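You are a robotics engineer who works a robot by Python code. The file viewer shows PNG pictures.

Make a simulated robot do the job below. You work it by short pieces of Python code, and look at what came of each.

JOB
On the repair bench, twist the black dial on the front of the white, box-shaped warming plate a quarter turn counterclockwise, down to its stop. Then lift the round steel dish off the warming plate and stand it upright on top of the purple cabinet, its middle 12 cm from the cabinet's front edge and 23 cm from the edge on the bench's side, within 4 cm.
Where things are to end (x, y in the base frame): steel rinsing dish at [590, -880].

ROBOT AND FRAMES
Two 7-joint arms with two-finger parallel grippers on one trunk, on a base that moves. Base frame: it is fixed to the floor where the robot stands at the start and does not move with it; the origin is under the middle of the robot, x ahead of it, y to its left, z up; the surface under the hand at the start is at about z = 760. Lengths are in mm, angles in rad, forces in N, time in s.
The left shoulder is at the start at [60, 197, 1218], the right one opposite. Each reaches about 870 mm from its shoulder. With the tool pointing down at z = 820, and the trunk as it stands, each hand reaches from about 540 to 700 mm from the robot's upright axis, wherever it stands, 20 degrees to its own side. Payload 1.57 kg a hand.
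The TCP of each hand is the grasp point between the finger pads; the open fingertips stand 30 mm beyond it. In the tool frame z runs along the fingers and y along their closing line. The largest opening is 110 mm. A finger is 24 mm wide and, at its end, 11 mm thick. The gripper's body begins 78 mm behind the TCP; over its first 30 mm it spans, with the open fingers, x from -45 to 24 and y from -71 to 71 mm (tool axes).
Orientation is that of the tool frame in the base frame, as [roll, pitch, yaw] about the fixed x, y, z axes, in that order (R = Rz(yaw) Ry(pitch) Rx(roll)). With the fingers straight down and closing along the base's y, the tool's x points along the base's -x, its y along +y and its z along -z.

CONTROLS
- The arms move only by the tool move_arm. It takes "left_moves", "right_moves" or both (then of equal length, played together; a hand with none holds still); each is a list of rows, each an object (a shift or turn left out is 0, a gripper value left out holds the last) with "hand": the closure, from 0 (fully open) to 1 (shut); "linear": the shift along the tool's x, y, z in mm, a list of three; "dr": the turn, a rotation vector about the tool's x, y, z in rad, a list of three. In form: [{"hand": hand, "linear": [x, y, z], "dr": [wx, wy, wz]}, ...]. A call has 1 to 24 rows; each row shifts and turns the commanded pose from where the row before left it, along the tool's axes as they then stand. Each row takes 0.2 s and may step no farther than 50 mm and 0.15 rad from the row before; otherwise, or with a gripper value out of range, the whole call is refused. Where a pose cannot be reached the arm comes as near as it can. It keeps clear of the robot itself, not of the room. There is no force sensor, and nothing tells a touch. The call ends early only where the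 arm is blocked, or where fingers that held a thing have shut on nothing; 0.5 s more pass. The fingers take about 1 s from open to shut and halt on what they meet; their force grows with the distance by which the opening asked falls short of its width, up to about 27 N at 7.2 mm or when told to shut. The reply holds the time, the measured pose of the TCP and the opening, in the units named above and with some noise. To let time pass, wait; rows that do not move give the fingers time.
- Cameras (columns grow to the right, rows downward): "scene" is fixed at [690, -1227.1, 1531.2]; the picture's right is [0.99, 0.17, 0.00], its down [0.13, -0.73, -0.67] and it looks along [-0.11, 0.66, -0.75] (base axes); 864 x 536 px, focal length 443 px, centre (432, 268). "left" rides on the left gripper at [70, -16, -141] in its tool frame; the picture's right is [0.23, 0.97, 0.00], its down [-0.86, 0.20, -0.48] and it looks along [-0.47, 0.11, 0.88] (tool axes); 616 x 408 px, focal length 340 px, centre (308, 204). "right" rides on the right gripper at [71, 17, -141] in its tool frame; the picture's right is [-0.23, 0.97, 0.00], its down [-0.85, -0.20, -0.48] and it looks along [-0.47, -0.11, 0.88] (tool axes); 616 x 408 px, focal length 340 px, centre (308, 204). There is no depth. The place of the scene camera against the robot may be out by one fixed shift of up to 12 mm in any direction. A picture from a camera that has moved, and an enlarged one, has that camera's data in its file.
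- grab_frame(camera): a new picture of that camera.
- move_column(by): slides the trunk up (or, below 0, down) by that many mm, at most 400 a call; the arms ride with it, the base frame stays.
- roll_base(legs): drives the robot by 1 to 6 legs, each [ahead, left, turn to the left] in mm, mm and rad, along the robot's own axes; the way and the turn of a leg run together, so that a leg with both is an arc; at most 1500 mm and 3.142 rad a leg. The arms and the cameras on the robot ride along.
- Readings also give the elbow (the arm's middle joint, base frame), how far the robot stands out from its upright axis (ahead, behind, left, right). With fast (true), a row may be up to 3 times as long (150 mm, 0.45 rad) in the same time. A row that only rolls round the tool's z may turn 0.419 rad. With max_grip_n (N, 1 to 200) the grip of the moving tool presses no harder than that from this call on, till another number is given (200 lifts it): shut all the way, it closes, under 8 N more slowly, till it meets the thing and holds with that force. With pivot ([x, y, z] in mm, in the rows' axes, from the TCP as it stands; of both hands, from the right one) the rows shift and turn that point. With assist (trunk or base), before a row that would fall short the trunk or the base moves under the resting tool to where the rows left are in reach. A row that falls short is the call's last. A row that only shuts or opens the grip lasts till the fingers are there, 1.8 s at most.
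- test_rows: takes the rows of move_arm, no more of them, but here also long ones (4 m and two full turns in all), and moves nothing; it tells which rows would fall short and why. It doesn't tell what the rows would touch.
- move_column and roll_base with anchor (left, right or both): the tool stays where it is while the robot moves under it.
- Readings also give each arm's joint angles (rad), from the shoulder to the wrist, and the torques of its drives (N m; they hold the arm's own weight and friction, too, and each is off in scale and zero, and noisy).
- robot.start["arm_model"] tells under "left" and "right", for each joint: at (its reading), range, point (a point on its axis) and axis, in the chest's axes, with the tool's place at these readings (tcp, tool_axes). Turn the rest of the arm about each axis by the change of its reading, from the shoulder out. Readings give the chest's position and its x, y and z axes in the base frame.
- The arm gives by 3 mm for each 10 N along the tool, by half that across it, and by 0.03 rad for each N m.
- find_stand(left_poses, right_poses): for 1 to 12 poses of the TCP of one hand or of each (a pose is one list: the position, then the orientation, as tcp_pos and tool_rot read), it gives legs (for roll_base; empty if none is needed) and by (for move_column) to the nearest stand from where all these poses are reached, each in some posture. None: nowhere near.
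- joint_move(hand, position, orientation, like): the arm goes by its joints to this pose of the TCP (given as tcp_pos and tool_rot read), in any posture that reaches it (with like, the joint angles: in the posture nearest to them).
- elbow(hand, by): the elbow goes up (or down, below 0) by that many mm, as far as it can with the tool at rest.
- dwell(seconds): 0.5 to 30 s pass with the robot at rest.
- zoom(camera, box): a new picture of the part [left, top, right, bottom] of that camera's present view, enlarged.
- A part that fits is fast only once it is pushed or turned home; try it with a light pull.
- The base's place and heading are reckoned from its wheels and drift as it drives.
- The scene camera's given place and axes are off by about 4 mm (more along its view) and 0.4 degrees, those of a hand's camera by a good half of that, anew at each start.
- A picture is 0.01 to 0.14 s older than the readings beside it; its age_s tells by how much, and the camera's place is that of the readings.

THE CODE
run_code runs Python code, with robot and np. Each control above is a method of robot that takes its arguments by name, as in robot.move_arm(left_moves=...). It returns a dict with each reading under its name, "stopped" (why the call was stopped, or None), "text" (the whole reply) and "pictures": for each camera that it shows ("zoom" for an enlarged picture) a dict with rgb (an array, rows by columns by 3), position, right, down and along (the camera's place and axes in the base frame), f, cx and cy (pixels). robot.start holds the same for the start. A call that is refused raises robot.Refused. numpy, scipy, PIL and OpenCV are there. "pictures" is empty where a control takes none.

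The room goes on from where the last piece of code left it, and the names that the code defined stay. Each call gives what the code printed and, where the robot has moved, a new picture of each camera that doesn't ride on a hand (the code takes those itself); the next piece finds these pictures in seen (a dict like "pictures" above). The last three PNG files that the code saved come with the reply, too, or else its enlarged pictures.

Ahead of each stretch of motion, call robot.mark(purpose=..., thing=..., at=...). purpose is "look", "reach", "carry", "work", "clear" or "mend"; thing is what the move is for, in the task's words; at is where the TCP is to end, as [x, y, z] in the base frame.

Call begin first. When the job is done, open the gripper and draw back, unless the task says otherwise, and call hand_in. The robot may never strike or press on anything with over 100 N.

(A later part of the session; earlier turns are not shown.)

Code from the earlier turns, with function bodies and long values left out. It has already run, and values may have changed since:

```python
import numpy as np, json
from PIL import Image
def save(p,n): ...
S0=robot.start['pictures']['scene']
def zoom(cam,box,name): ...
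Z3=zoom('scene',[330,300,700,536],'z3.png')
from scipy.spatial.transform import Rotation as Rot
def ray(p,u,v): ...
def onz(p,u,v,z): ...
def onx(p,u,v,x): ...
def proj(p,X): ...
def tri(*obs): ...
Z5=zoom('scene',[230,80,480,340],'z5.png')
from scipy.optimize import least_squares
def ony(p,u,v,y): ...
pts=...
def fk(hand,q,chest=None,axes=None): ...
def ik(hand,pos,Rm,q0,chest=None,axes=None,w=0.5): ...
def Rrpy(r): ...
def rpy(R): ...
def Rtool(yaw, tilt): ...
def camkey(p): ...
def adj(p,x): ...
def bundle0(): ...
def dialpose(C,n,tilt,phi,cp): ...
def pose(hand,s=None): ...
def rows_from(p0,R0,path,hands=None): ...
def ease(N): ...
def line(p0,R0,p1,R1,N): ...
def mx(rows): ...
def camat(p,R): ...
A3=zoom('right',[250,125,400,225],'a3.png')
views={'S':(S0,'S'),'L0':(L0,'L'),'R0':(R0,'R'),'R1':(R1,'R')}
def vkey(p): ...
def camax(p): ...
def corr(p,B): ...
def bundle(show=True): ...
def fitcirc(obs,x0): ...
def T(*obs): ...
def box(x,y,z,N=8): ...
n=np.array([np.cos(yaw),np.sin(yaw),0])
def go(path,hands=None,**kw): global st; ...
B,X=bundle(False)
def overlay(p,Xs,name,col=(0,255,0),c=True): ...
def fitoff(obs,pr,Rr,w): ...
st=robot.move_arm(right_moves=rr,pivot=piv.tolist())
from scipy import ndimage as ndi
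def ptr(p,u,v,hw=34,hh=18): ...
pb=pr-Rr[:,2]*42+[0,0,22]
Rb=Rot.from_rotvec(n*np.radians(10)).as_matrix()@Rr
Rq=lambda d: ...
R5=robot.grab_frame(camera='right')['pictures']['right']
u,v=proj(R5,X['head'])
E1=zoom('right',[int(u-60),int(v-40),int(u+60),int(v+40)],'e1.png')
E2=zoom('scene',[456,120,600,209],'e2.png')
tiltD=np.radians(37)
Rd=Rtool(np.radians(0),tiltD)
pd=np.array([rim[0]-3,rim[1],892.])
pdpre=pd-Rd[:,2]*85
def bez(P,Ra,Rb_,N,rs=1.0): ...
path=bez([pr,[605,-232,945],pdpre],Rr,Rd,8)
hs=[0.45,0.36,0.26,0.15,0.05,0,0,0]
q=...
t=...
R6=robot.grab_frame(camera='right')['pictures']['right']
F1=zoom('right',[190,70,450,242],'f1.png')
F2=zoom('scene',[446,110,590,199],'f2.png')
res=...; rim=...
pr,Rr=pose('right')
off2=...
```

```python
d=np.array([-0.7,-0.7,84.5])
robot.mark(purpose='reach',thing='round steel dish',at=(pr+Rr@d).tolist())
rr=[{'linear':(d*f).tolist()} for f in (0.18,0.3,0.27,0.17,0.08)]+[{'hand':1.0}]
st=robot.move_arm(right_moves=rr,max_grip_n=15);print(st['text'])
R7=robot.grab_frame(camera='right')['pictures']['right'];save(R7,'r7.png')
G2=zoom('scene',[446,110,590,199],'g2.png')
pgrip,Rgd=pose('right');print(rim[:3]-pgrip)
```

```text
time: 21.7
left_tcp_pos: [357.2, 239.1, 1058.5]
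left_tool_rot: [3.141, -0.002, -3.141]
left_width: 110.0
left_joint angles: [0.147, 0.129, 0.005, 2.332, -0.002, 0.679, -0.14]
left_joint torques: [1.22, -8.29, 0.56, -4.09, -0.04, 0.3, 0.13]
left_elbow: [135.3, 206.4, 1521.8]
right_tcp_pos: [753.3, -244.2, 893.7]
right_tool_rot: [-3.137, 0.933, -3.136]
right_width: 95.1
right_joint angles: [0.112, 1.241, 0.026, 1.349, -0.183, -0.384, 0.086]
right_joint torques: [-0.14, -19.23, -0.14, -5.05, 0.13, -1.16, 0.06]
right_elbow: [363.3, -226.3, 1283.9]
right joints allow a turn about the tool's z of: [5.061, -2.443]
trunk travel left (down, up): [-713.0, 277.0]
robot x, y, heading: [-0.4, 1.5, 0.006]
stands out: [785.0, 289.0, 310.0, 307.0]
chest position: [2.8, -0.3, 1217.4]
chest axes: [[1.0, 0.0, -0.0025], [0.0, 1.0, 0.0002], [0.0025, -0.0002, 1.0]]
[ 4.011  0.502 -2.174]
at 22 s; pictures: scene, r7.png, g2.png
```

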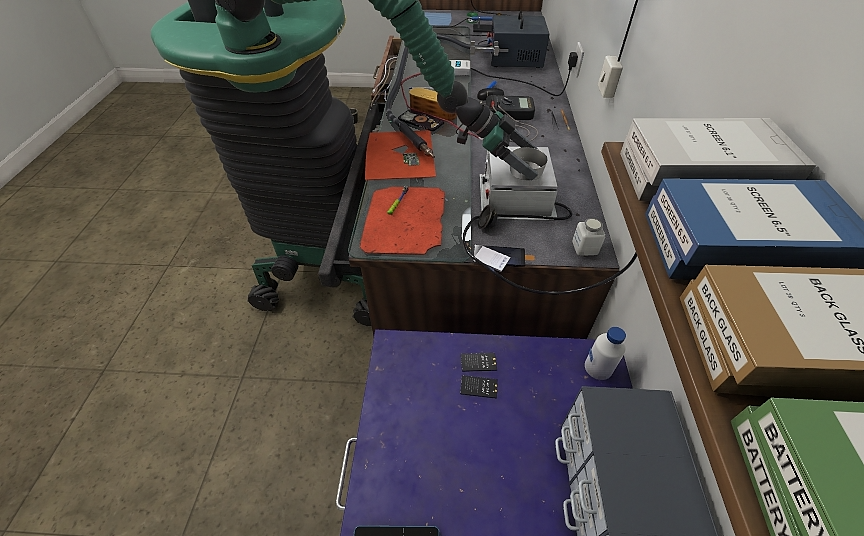

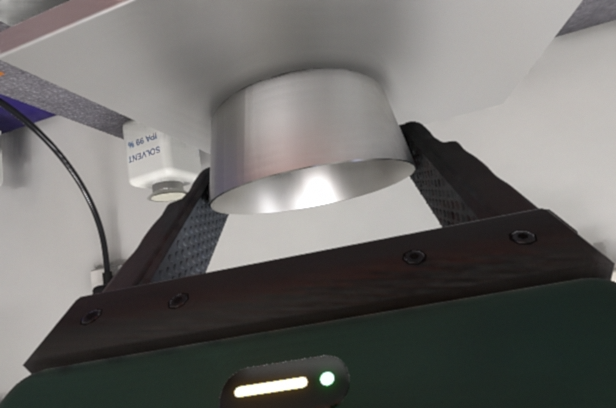

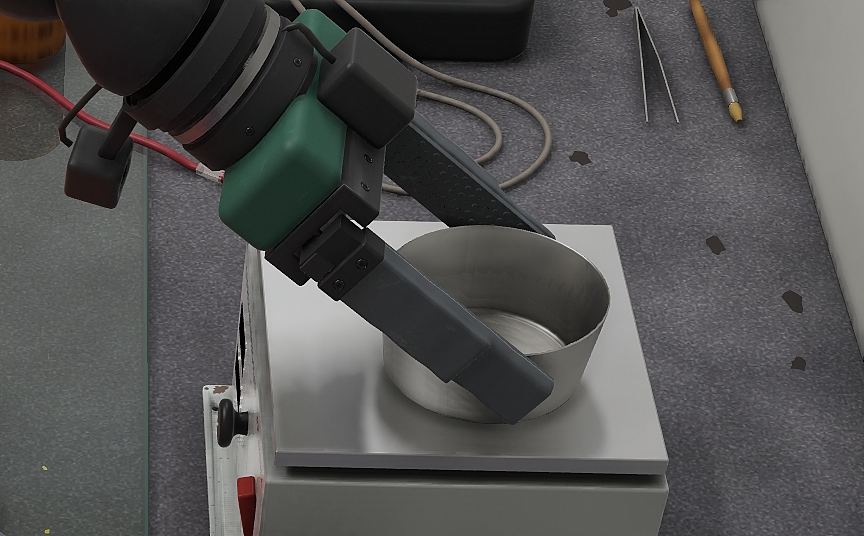

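```python
Sc=corr(S0,B);Z5c=corr(Z5,B)
print('wheels',onz(Z5c,455,478,50),onz(Z5c,243,447,50),'panel edge',ony(Z5c,444,388,-525),ony(Z5c,470,512,-525),'bar end',onz(Z5c,358,400,700))
pr,Rr=pose('right')
Rc=Rot.from_euler('z',-22,degrees=True).as_matrix()@Rr
pc=np.array([588,-470,930.])
path=bez([pr,pr+[0,0,75],[720,-290,965],pc],Rr,Rc,12)
for p,R in path: print(p)
t=robot.test_rows(right_moves=rows_from(pr,Rr,path+[(np.array([588,-470,690.]),Rc)]));print(t['text'])
assert 'every row' in t['text']
robot.mark(purpose='carry',thing='round steel dish',at=[586,-877,699])
go(path)
R8=robot.grab_frame(camera='right')['pictures']['right'];save(R8,'r8.png')
H2=zoom('scene',[340,130,560,290],'h2.png')
```

```text
wheels [ 220.662 -194.654   50.   ] [-235.195 -192.904   50.   ] panel edge [ 376.515 -525.     712.649] [ 381.704 -525.     447.58 ] bar end [ 273.486 -551.338  700.   ]
[ 752.953 -244.676  905.929]
[ 748.912 -250.223  929.256]
[ 735.052 -269.212  947.855]
[ 717.35  -293.429  953.493]
[ 699.278 -318.13   953.737]
[ 681.234 -342.78   951.664]
[ 663.244 -367.343  948.41 ]
[ 645.296 -391.841  944.492]
[ 627.375 -416.294  940.18 ]
[ 609.472 -440.717  935.632]
[ 595.156 -460.241  931.892]
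[ 588. -470.  930.]
every row is in reach
(np.float64(30.6), np.float64(0.037), 12)
None pos [ 587.3 -470.3  932. ] err [-0.7 -0.3  2. ] [0.002 0.003 0.002] w 95.1 q [0.447, 0.967, -0.091, 1.888, -0.229, -0.66, 0.169] tq [0.06, -16.59, -0.99, -3.56, 0.22, -1.07, 0.02] chest [3.4, -2.6, 1217.1]
at 25 s; pictures: scene, r8.png, h2.png
```

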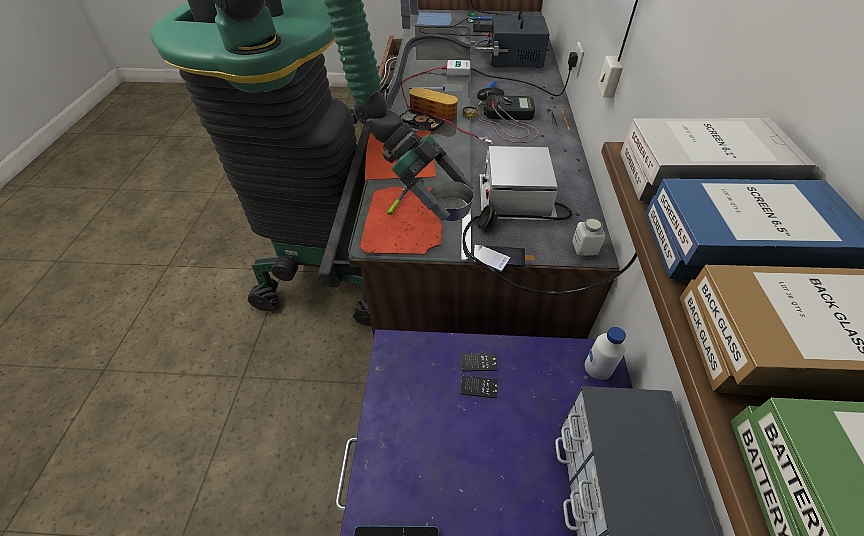

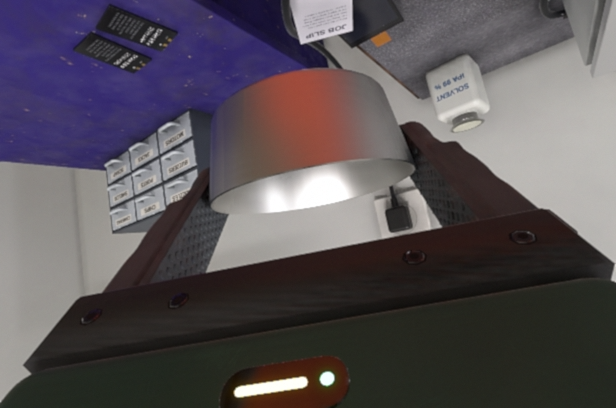

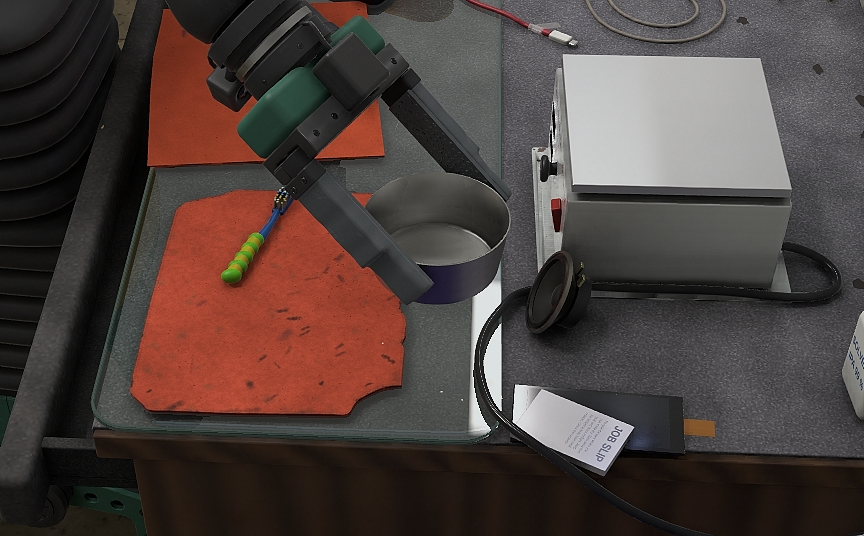

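```python
I1=zoom('right',[60,0,190,86],'i1.png')
I2=zoom('scene',[425,340,545,414],'i2.png')
st=robot.roll_base(legs=[[0,-405,0]]);print(st['text'])
R9=robot.grab_frame(camera='right')['pictures']['right'];save(R9,'r9.png')
```

```text
time: 28.2
left_tcp_pos: [361.7, -159.9, 1059.6]
left_tool_rot: [3.14, -0.001, -3.136]
left_width: 110.0
left_joint angles: [0.147, 0.129, 0.005, 2.328, -0.002, 0.682, -0.14]
left_joint torques: [1.31, -8.26, -0.24, -4.09, -0.01, 0.41, 0.03]
left_elbow: [137.1, -192.1, 1523.2]
right_tcp_pos: [596.7, -866.7, 931.4]
right_tool_rot: [-3.141, 0.928, 2.772]
right_width: 95.1
right_joint angles: [0.447, 0.969, -0.091, 1.885, -0.23, -0.658, 0.171]
right_joint torques: [0.07, -16.42, -0.58, -3.89, 0.14, -1.13, 0.03]
right_elbow: [317.0, -719.3, 1367.5]
trunk travel left (down, up): [-713.0, 277.0]
robot x, y, heading: [7.6, -399.2, 0.001]
stands out: [638.0, 291.0, 309.0, 537.0]
chest position: [8.3, -401.4, 1218.4]
chest axes: [[1.0, 0.0073, -0.0021], [-0.0073, 1.0, 0.0016], [0.0021, -0.0016, 1.0]]
at 28 s; pictures: scene, i1.png, i2.png, r9.png
```

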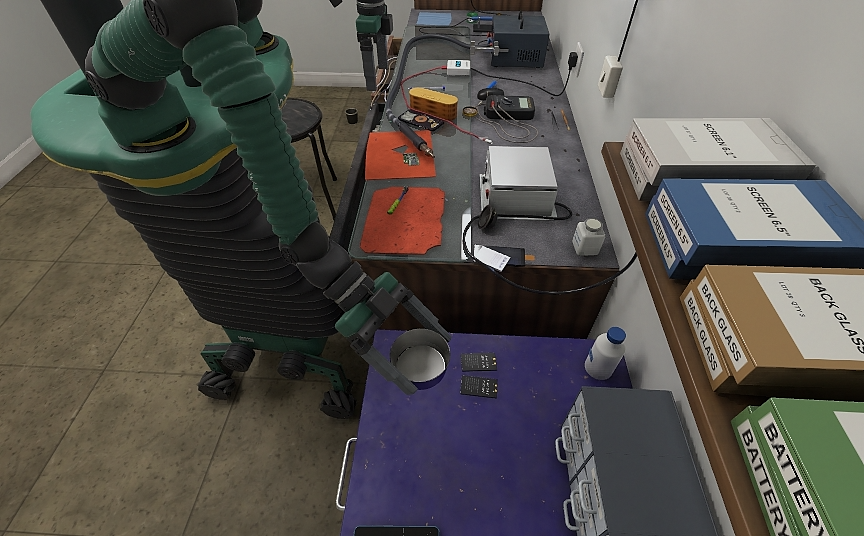

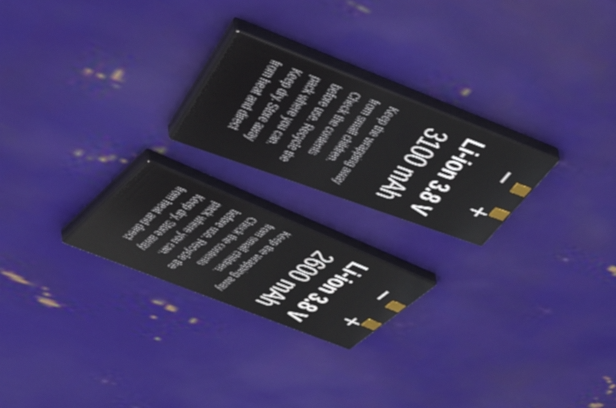

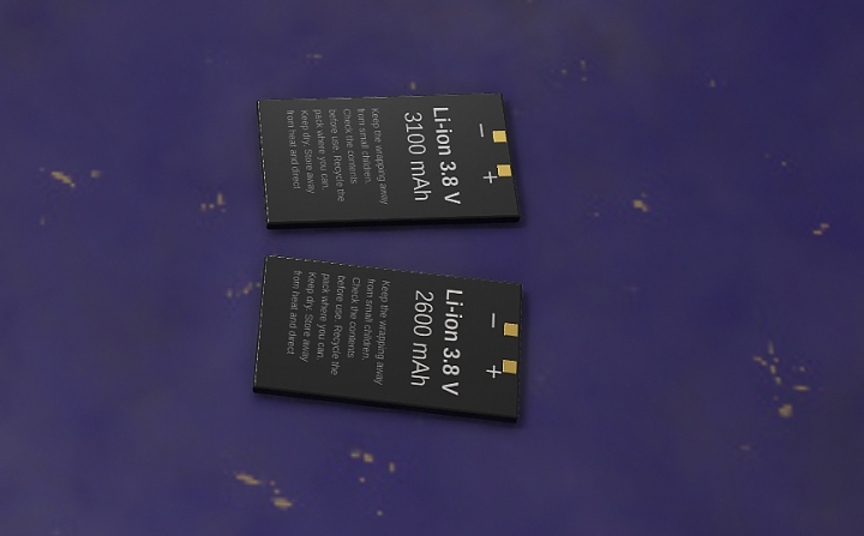

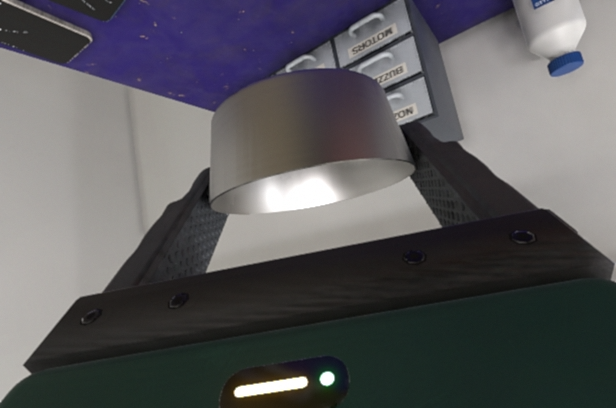

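```python
views['R8']=(R8,'R')
pts.update({'g1':[(I1,520,190),(I2,499,136)],'g4':[(I1,371,324),(I2,509,367)],'c3':[(I1,118,75),(I2,222,203)],'c4':[(I1,47,301),(I2,281,503)],'c5':[(I1,172,307),(I2,368,457)],'c6':[(I1,466,92),(I2,412,86)]})
B,X=bundle(False)
for k in ('g1','g4','c3','c4','c5','c6','cab','chip','chip2','tfl','tfr','tbr','tbl'):print(k,X[k])
J=zoom('scene',[350,310,494,399],'j.png')
```

```text
9.384152843254224 {'m': {'S': array([-7.7  , -6.251, -5.215,  0.004, -0.003,  0.001]), 'L': array([ 0.642, -0.637,  0.131,  0.001,  0.001,  0.   ]), 'R': array([-0.011,  1.096, -0.063, -0.001,  0.001,  0.002])}, 'v': {'S': array([-0.078, -0.001,  0.081,  0.   ,  0.001,  0.   ]), 'L0': array([-0.137,  0.112, -0.092,  0.   ,  0.001,  0.   ]), 'R0': array([ 0.132, -0.059,  0.04 , -0.   , -0.001, -0.   ]), 'R1': array([-0.233,  0.61 , -0.268,  0.001,  0.001,  0.001]), 'R2': array([ 0.148, -0.743,  0.188, -0.   , -0.   , -0.001]), 'R6': array([-0.,  0., -0., -0., -0.,  0.]), 'R8': array([ 0.168,  0.083,  0.051,  0.   , -0.001,  0.001])}}
g1 [ 728.881 -695.654  662.208]
g4 [ 738.09  -772.828  662.045]
c3 [ 646.524 -730.802  657.364]
c4 [ 676.711 -824.311  658.03 ]
c5 [ 700.021 -806.032  658.006]
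c6 [ 700.66  -679.553  658.052]
cab [ 442.57  -659.626  654.68 ]
chip [ 476.878 -762.3    660.791]
chip2 [ 525.283 -924.08   659.653]
tfl [ 651.985 -138.933  850.916]
tfr [ 674.431 -313.467  851.547]
tbr [ 835.892 -292.082  851.775]
tbl [ 812.844 -124.45   854.115]
at 28 s; pictures: j.png
```

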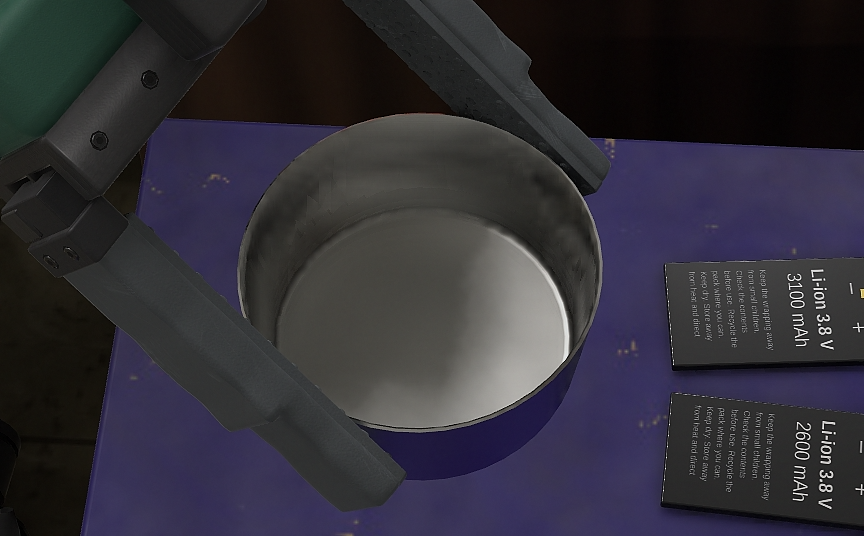

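```python
pr,Rr=pose('right')
Jc=corr(J,B);zr=pr[2]-2.2
E=np.array([onz(Jc,u,v,zr) for u,v in [(237,275),(425,113),(603,265),(410,433),(290,167),(550,160),(545,386)]])
r=least_squares(lambda x:np.linalg.norm(E[:,:2]-x[:2],axis=1)-x[2],[595,-870,48]);print('dish',r.x,r.fun)
cor=onz(corr(Z3,B),114,67,658);fe=onz(corr(Z3,B),36,535,658)-cor;fe/=np.linalg.norm(fe);se=onz(corr(Z3,B),600,88,658)-cor;se/=np.linalg.norm(se)
tg=cor+230*fe+120*se;print(cor,fe,se,'target by edges',tg)
goal=(tg[:2]+[590,-880])/2;dxy=goal-r.x[:2];print(dxy)
assert np.linalg.norm(dxy)<40
pe=np.r_[pr[:2]+dxy,699.5]
steps=np.array([12,26,36,38,36,30,22,14,9,5,3.]);s=np.cumsum(steps)/steps.sum()
path=[(np.r_[pr[:2]+dxy*min(1,k/0.85),pr[2]+(pe[2]-pr[2])*k],Rr) for k in s]
robot.mark(purpose='carry',thing='round steel dish',at=pe.tolist())
go(path)
R10=robot.grab_frame(camera='right')['pictures']['right'];save(R10,'r10.png')
K=zoom('scene',[345,385,489,474],'k.png')
```

```text
dish [ 598.659 -869.117   47.899] [ 0.291  0.408  0.153  0.126 -0.564 -0.143 -0.271]
[ 442.855 -661.957  658.   ] [ 0.119 -0.993  0.   ] [0.993 0.118 0.   ] target by edges [ 589.373 -876.125  658.   ]
[-8.972 -8.946]
(np.float64(38.2), np.float64(0.0), 11)
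None pos [ 589.1 -874.9  701.5] err [1.372 0.746 2.   ] [-0.004 -0.001 -0.001] w 95.1 q [0.485, 1.698, -0.089, 1.258, -0.185, -0.761, 0.145] tq [0.25, -15.24, -1.14, -2.74, 0.29, -0.63, 0.07] chest [7.2, -401.3, 1217.0]
at 31 s; pictures: scene, r10.png, k.png
```

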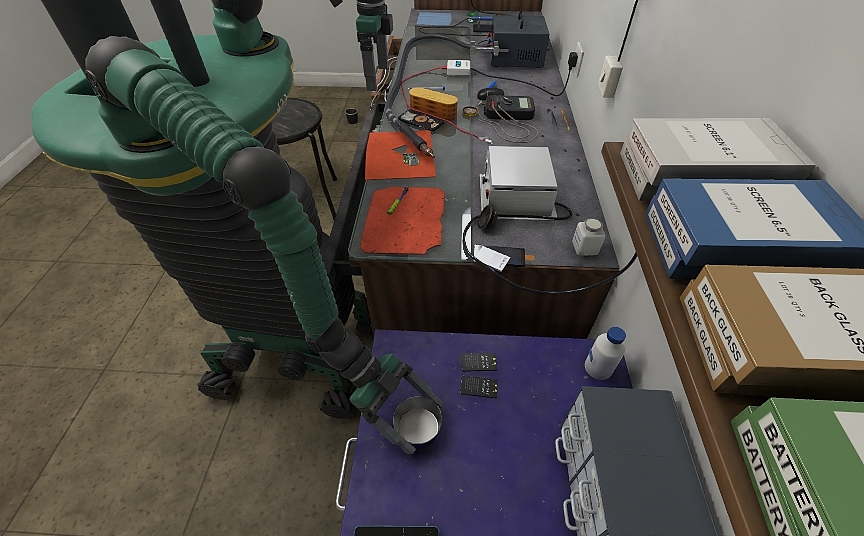

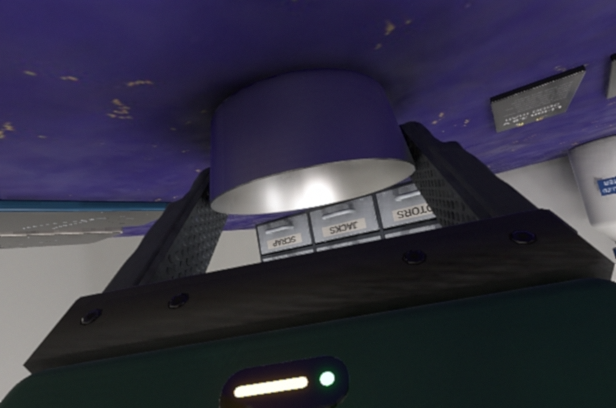

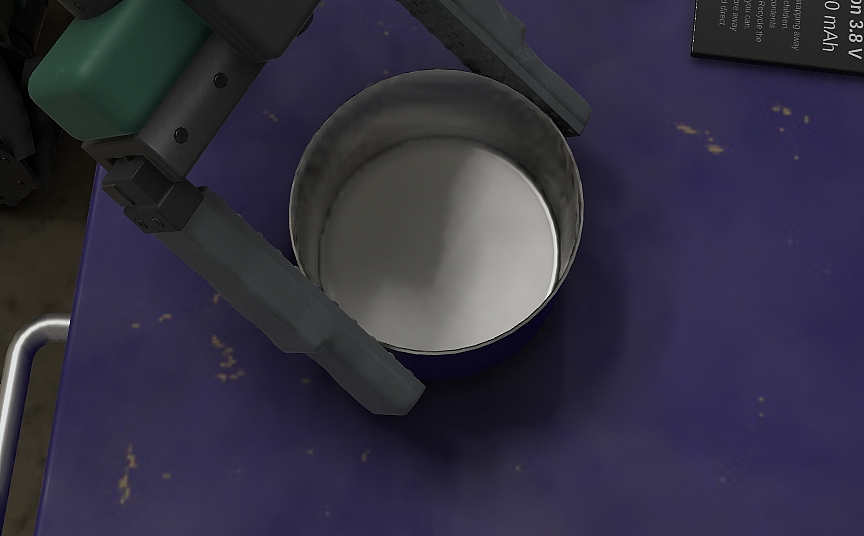

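```python
def edge(p,u,v0,v1):
    g=ndi.gaussian_filter(p['rgb'].astype(float).mean(2),0.7)[v0:v1,u-2:u+3].mean(1);d=np.abs(np.diff(g));i=int(np.clip(np.argmax(d),1,len(d)-2))
    return round(v0+i+0.5+0.5*(d[i-1]-d[i+1])/(d[i-1]-2*d[i]+d[i+1]),2)
for nm,p in (('on plate',R7),('air',R8),('air',R9),('now',R10)): print(nm,[edge(p,u,60,80) for u in (300,320,340)],[edge(p,u,152,182) for u in (290,320,380)])
Image.fromarray(np.hstack([R9['rgb'][50:230,195:430],R10['rgb'][50:230,195:430]])).resize((1410,540),Image.BICUBIC).save('cmp.png')
print(fitcirc([(corr(K,B),[(289,215),(440,69),(583,208),(430,355),(332,112),(545,112),(535,315)])],[590,-878,697,48]))
```

```text
on plate [np.float64(71.61), np.float64(68.78), np.float64(68.86)] [np.float64(169.6), np.float64(165.62), np.float64(157.66)]
air [np.float64(68.99), np.float64(67.15), np.float64(64.36)] [np.float64(171.16), np.float64(165.3), np.float64(157.5)]
air [np.float64(61.51), np.float64(67.87), np.float64(66.81)] [np.float64(171.11), np.float64(164.65), np.float64(158.43)]
now [np.float64(71.66), np.float64(69.96), np.float64(70.59)] [np.float64(170.06), np.float64(164.05), np.float64(159.07)]
(array([  676.147, -1204.524,  1484.672,     3.118]), array([-0.3, -0.6, -0.3,  0.3,  0.4,  0.6, -0.2]))
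at 31 s; pictures: cmp.png
```

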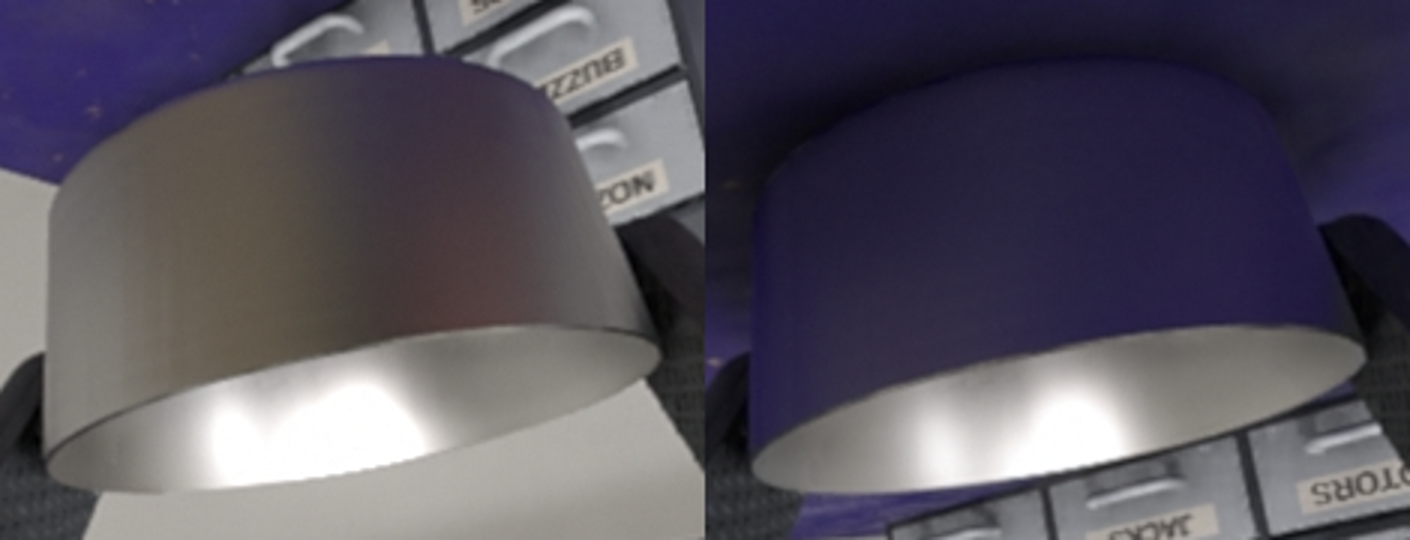

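```python
pr,Rr=pose('right')
pb=pr-Rr[:,2]*85+[0,0,75]
robot.mark(purpose='clear',thing='round steel dish',at=pb.tolist())
path=[(pr,Rr)]+bez([pr,pr-Rr[:,2]*55+[0,0,15],pb],Rr,Rr,7)
rr=rows_from(pr,Rr,path);rr[0]={'hand':0.0}
st=robot.move_arm(right_moves=rr);print(st['text'])
R11=robot.grab_frame(camera='right')['pictures']['right'];save(R11,'r11.png')
M=zoom('scene',[345,385,489,474],'m.png')
L1=robot.grab_frame(camera='left')['pictures']['left']
u,v=proj(L1,X['head']);print(u,v)
N=zoom('scene',[450,130,594,240],'n.png')
```

```text
time: 33.6
left_tcp_pos: [360.3, -157.8, 1059.5]
left_tool_rot: [3.14, -0.001, -3.135]
left_width: 110.0
left_joint angles: [0.147, 0.131, 0.005, 2.328, -0.002, 0.682, -0.14]
left_joint torques: [1.19, -8.1, 0.07, -4.45, 0.03, 0.33, 0.09]
left_elbow: [137.1, -192.1, 1523.2]
right_tcp_pos: [523.5, -850.9, 824.1]
right_tool_rot: [-3.136, 0.928, 2.775]
right_width: 109.9
right_joint angles: [0.475, 1.258, -0.117, 1.93, -0.204, -0.993, 0.12]
right_joint torques: [0.67, -15.38, -1.07, -1.58, 0.05, -1.05, 0.09]
right_elbow: [336.4, -737.7, 1281.2]
right joints allow a turn about the tool's z of: [4.887, -2.967]
trunk travel left (down, up): [-713.0, 277.0]
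robot x, y, heading: [7.6, -398.8, 0.001]
stands out: [568.0, 292.0, 310.0, 528.0]
chest position: [7.1, -401.3, 1217.0]
chest axes: [[1.0, 0.0073, -0.0019], [-0.0073, 1.0, 0.0007], [0.0019, -0.0007, 1.0]]
216.44864967641837 273.0991885784424
at 34 s; pictures: scene, r11.png, m.png, n.png
```

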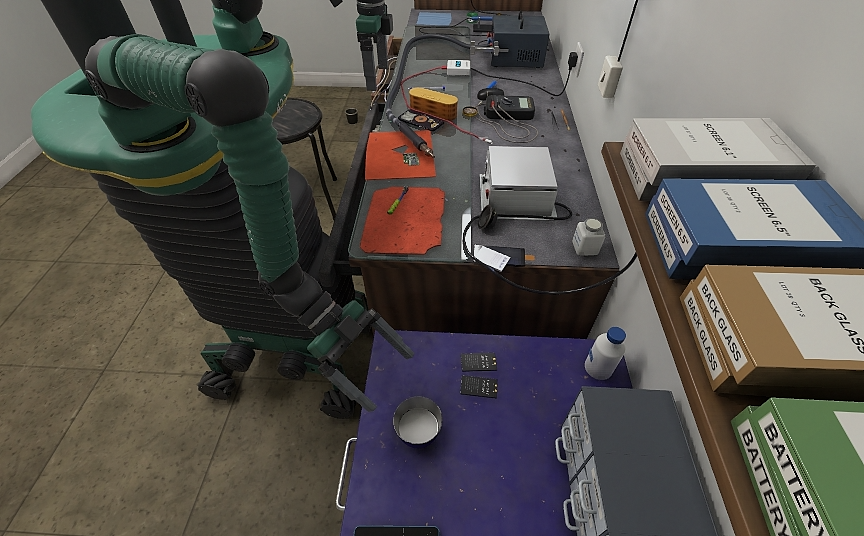

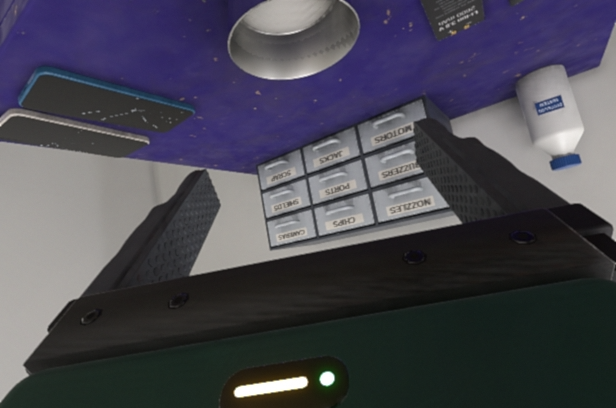

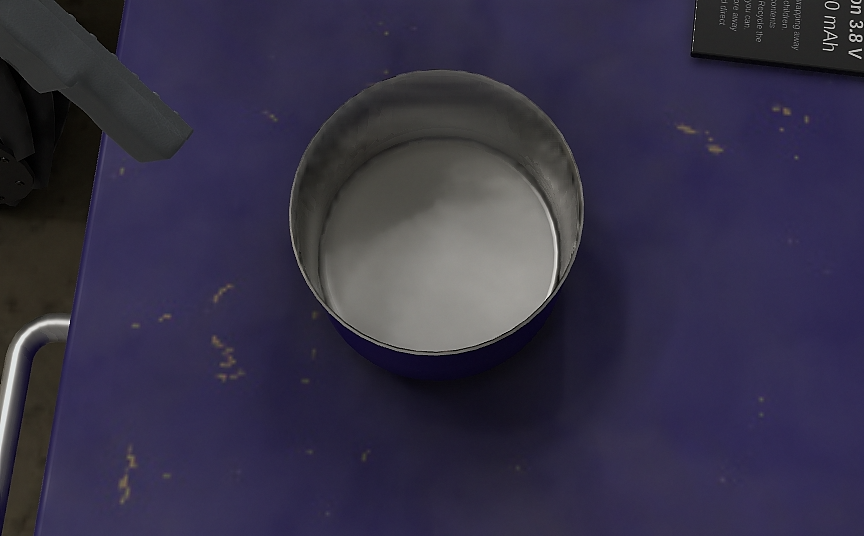

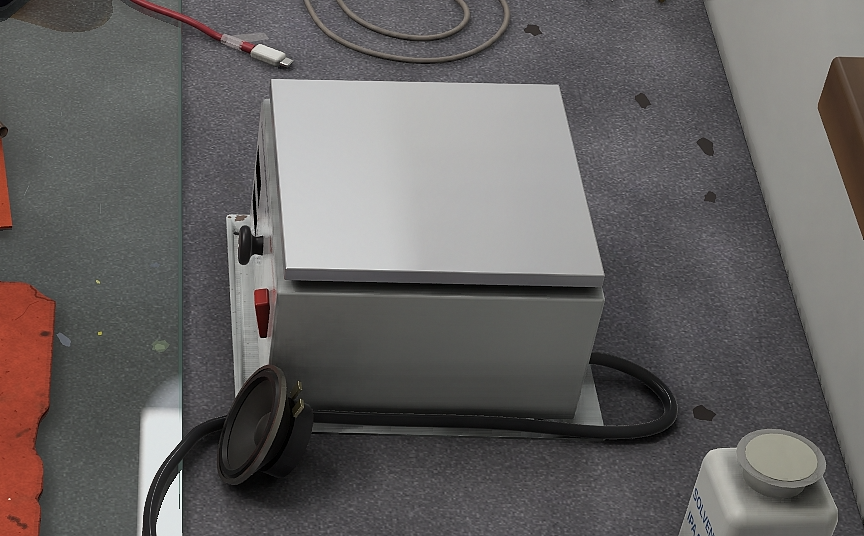

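```python
Mc=corr(M,B)
E=np.array([onz(Mc,u,v,697.5) for u,v in [(289,215),(440,69),(583,208),(430,355),(332,112),(545,112),(535,315),(330,313)]])
r=least_squares(lambda x:np.linalg.norm(E[:,:2]-x[:2],axis=1)-x[2],[595,-870,48]);c=np.r_[r.x[:2],658]
print('dish',r.x,'from front edge',(c-cor)@se,'from bench-side edge',(c-cor)@fe)
```

```text
dish [ 589.947 -877.144   48.018] from front edge 120.5972592515576 from bench-side edge 231.15744240905565
at 34 s; pictures: none, as the robot has not moved
```

Request:
hand_in()

```text
Handed in.
```

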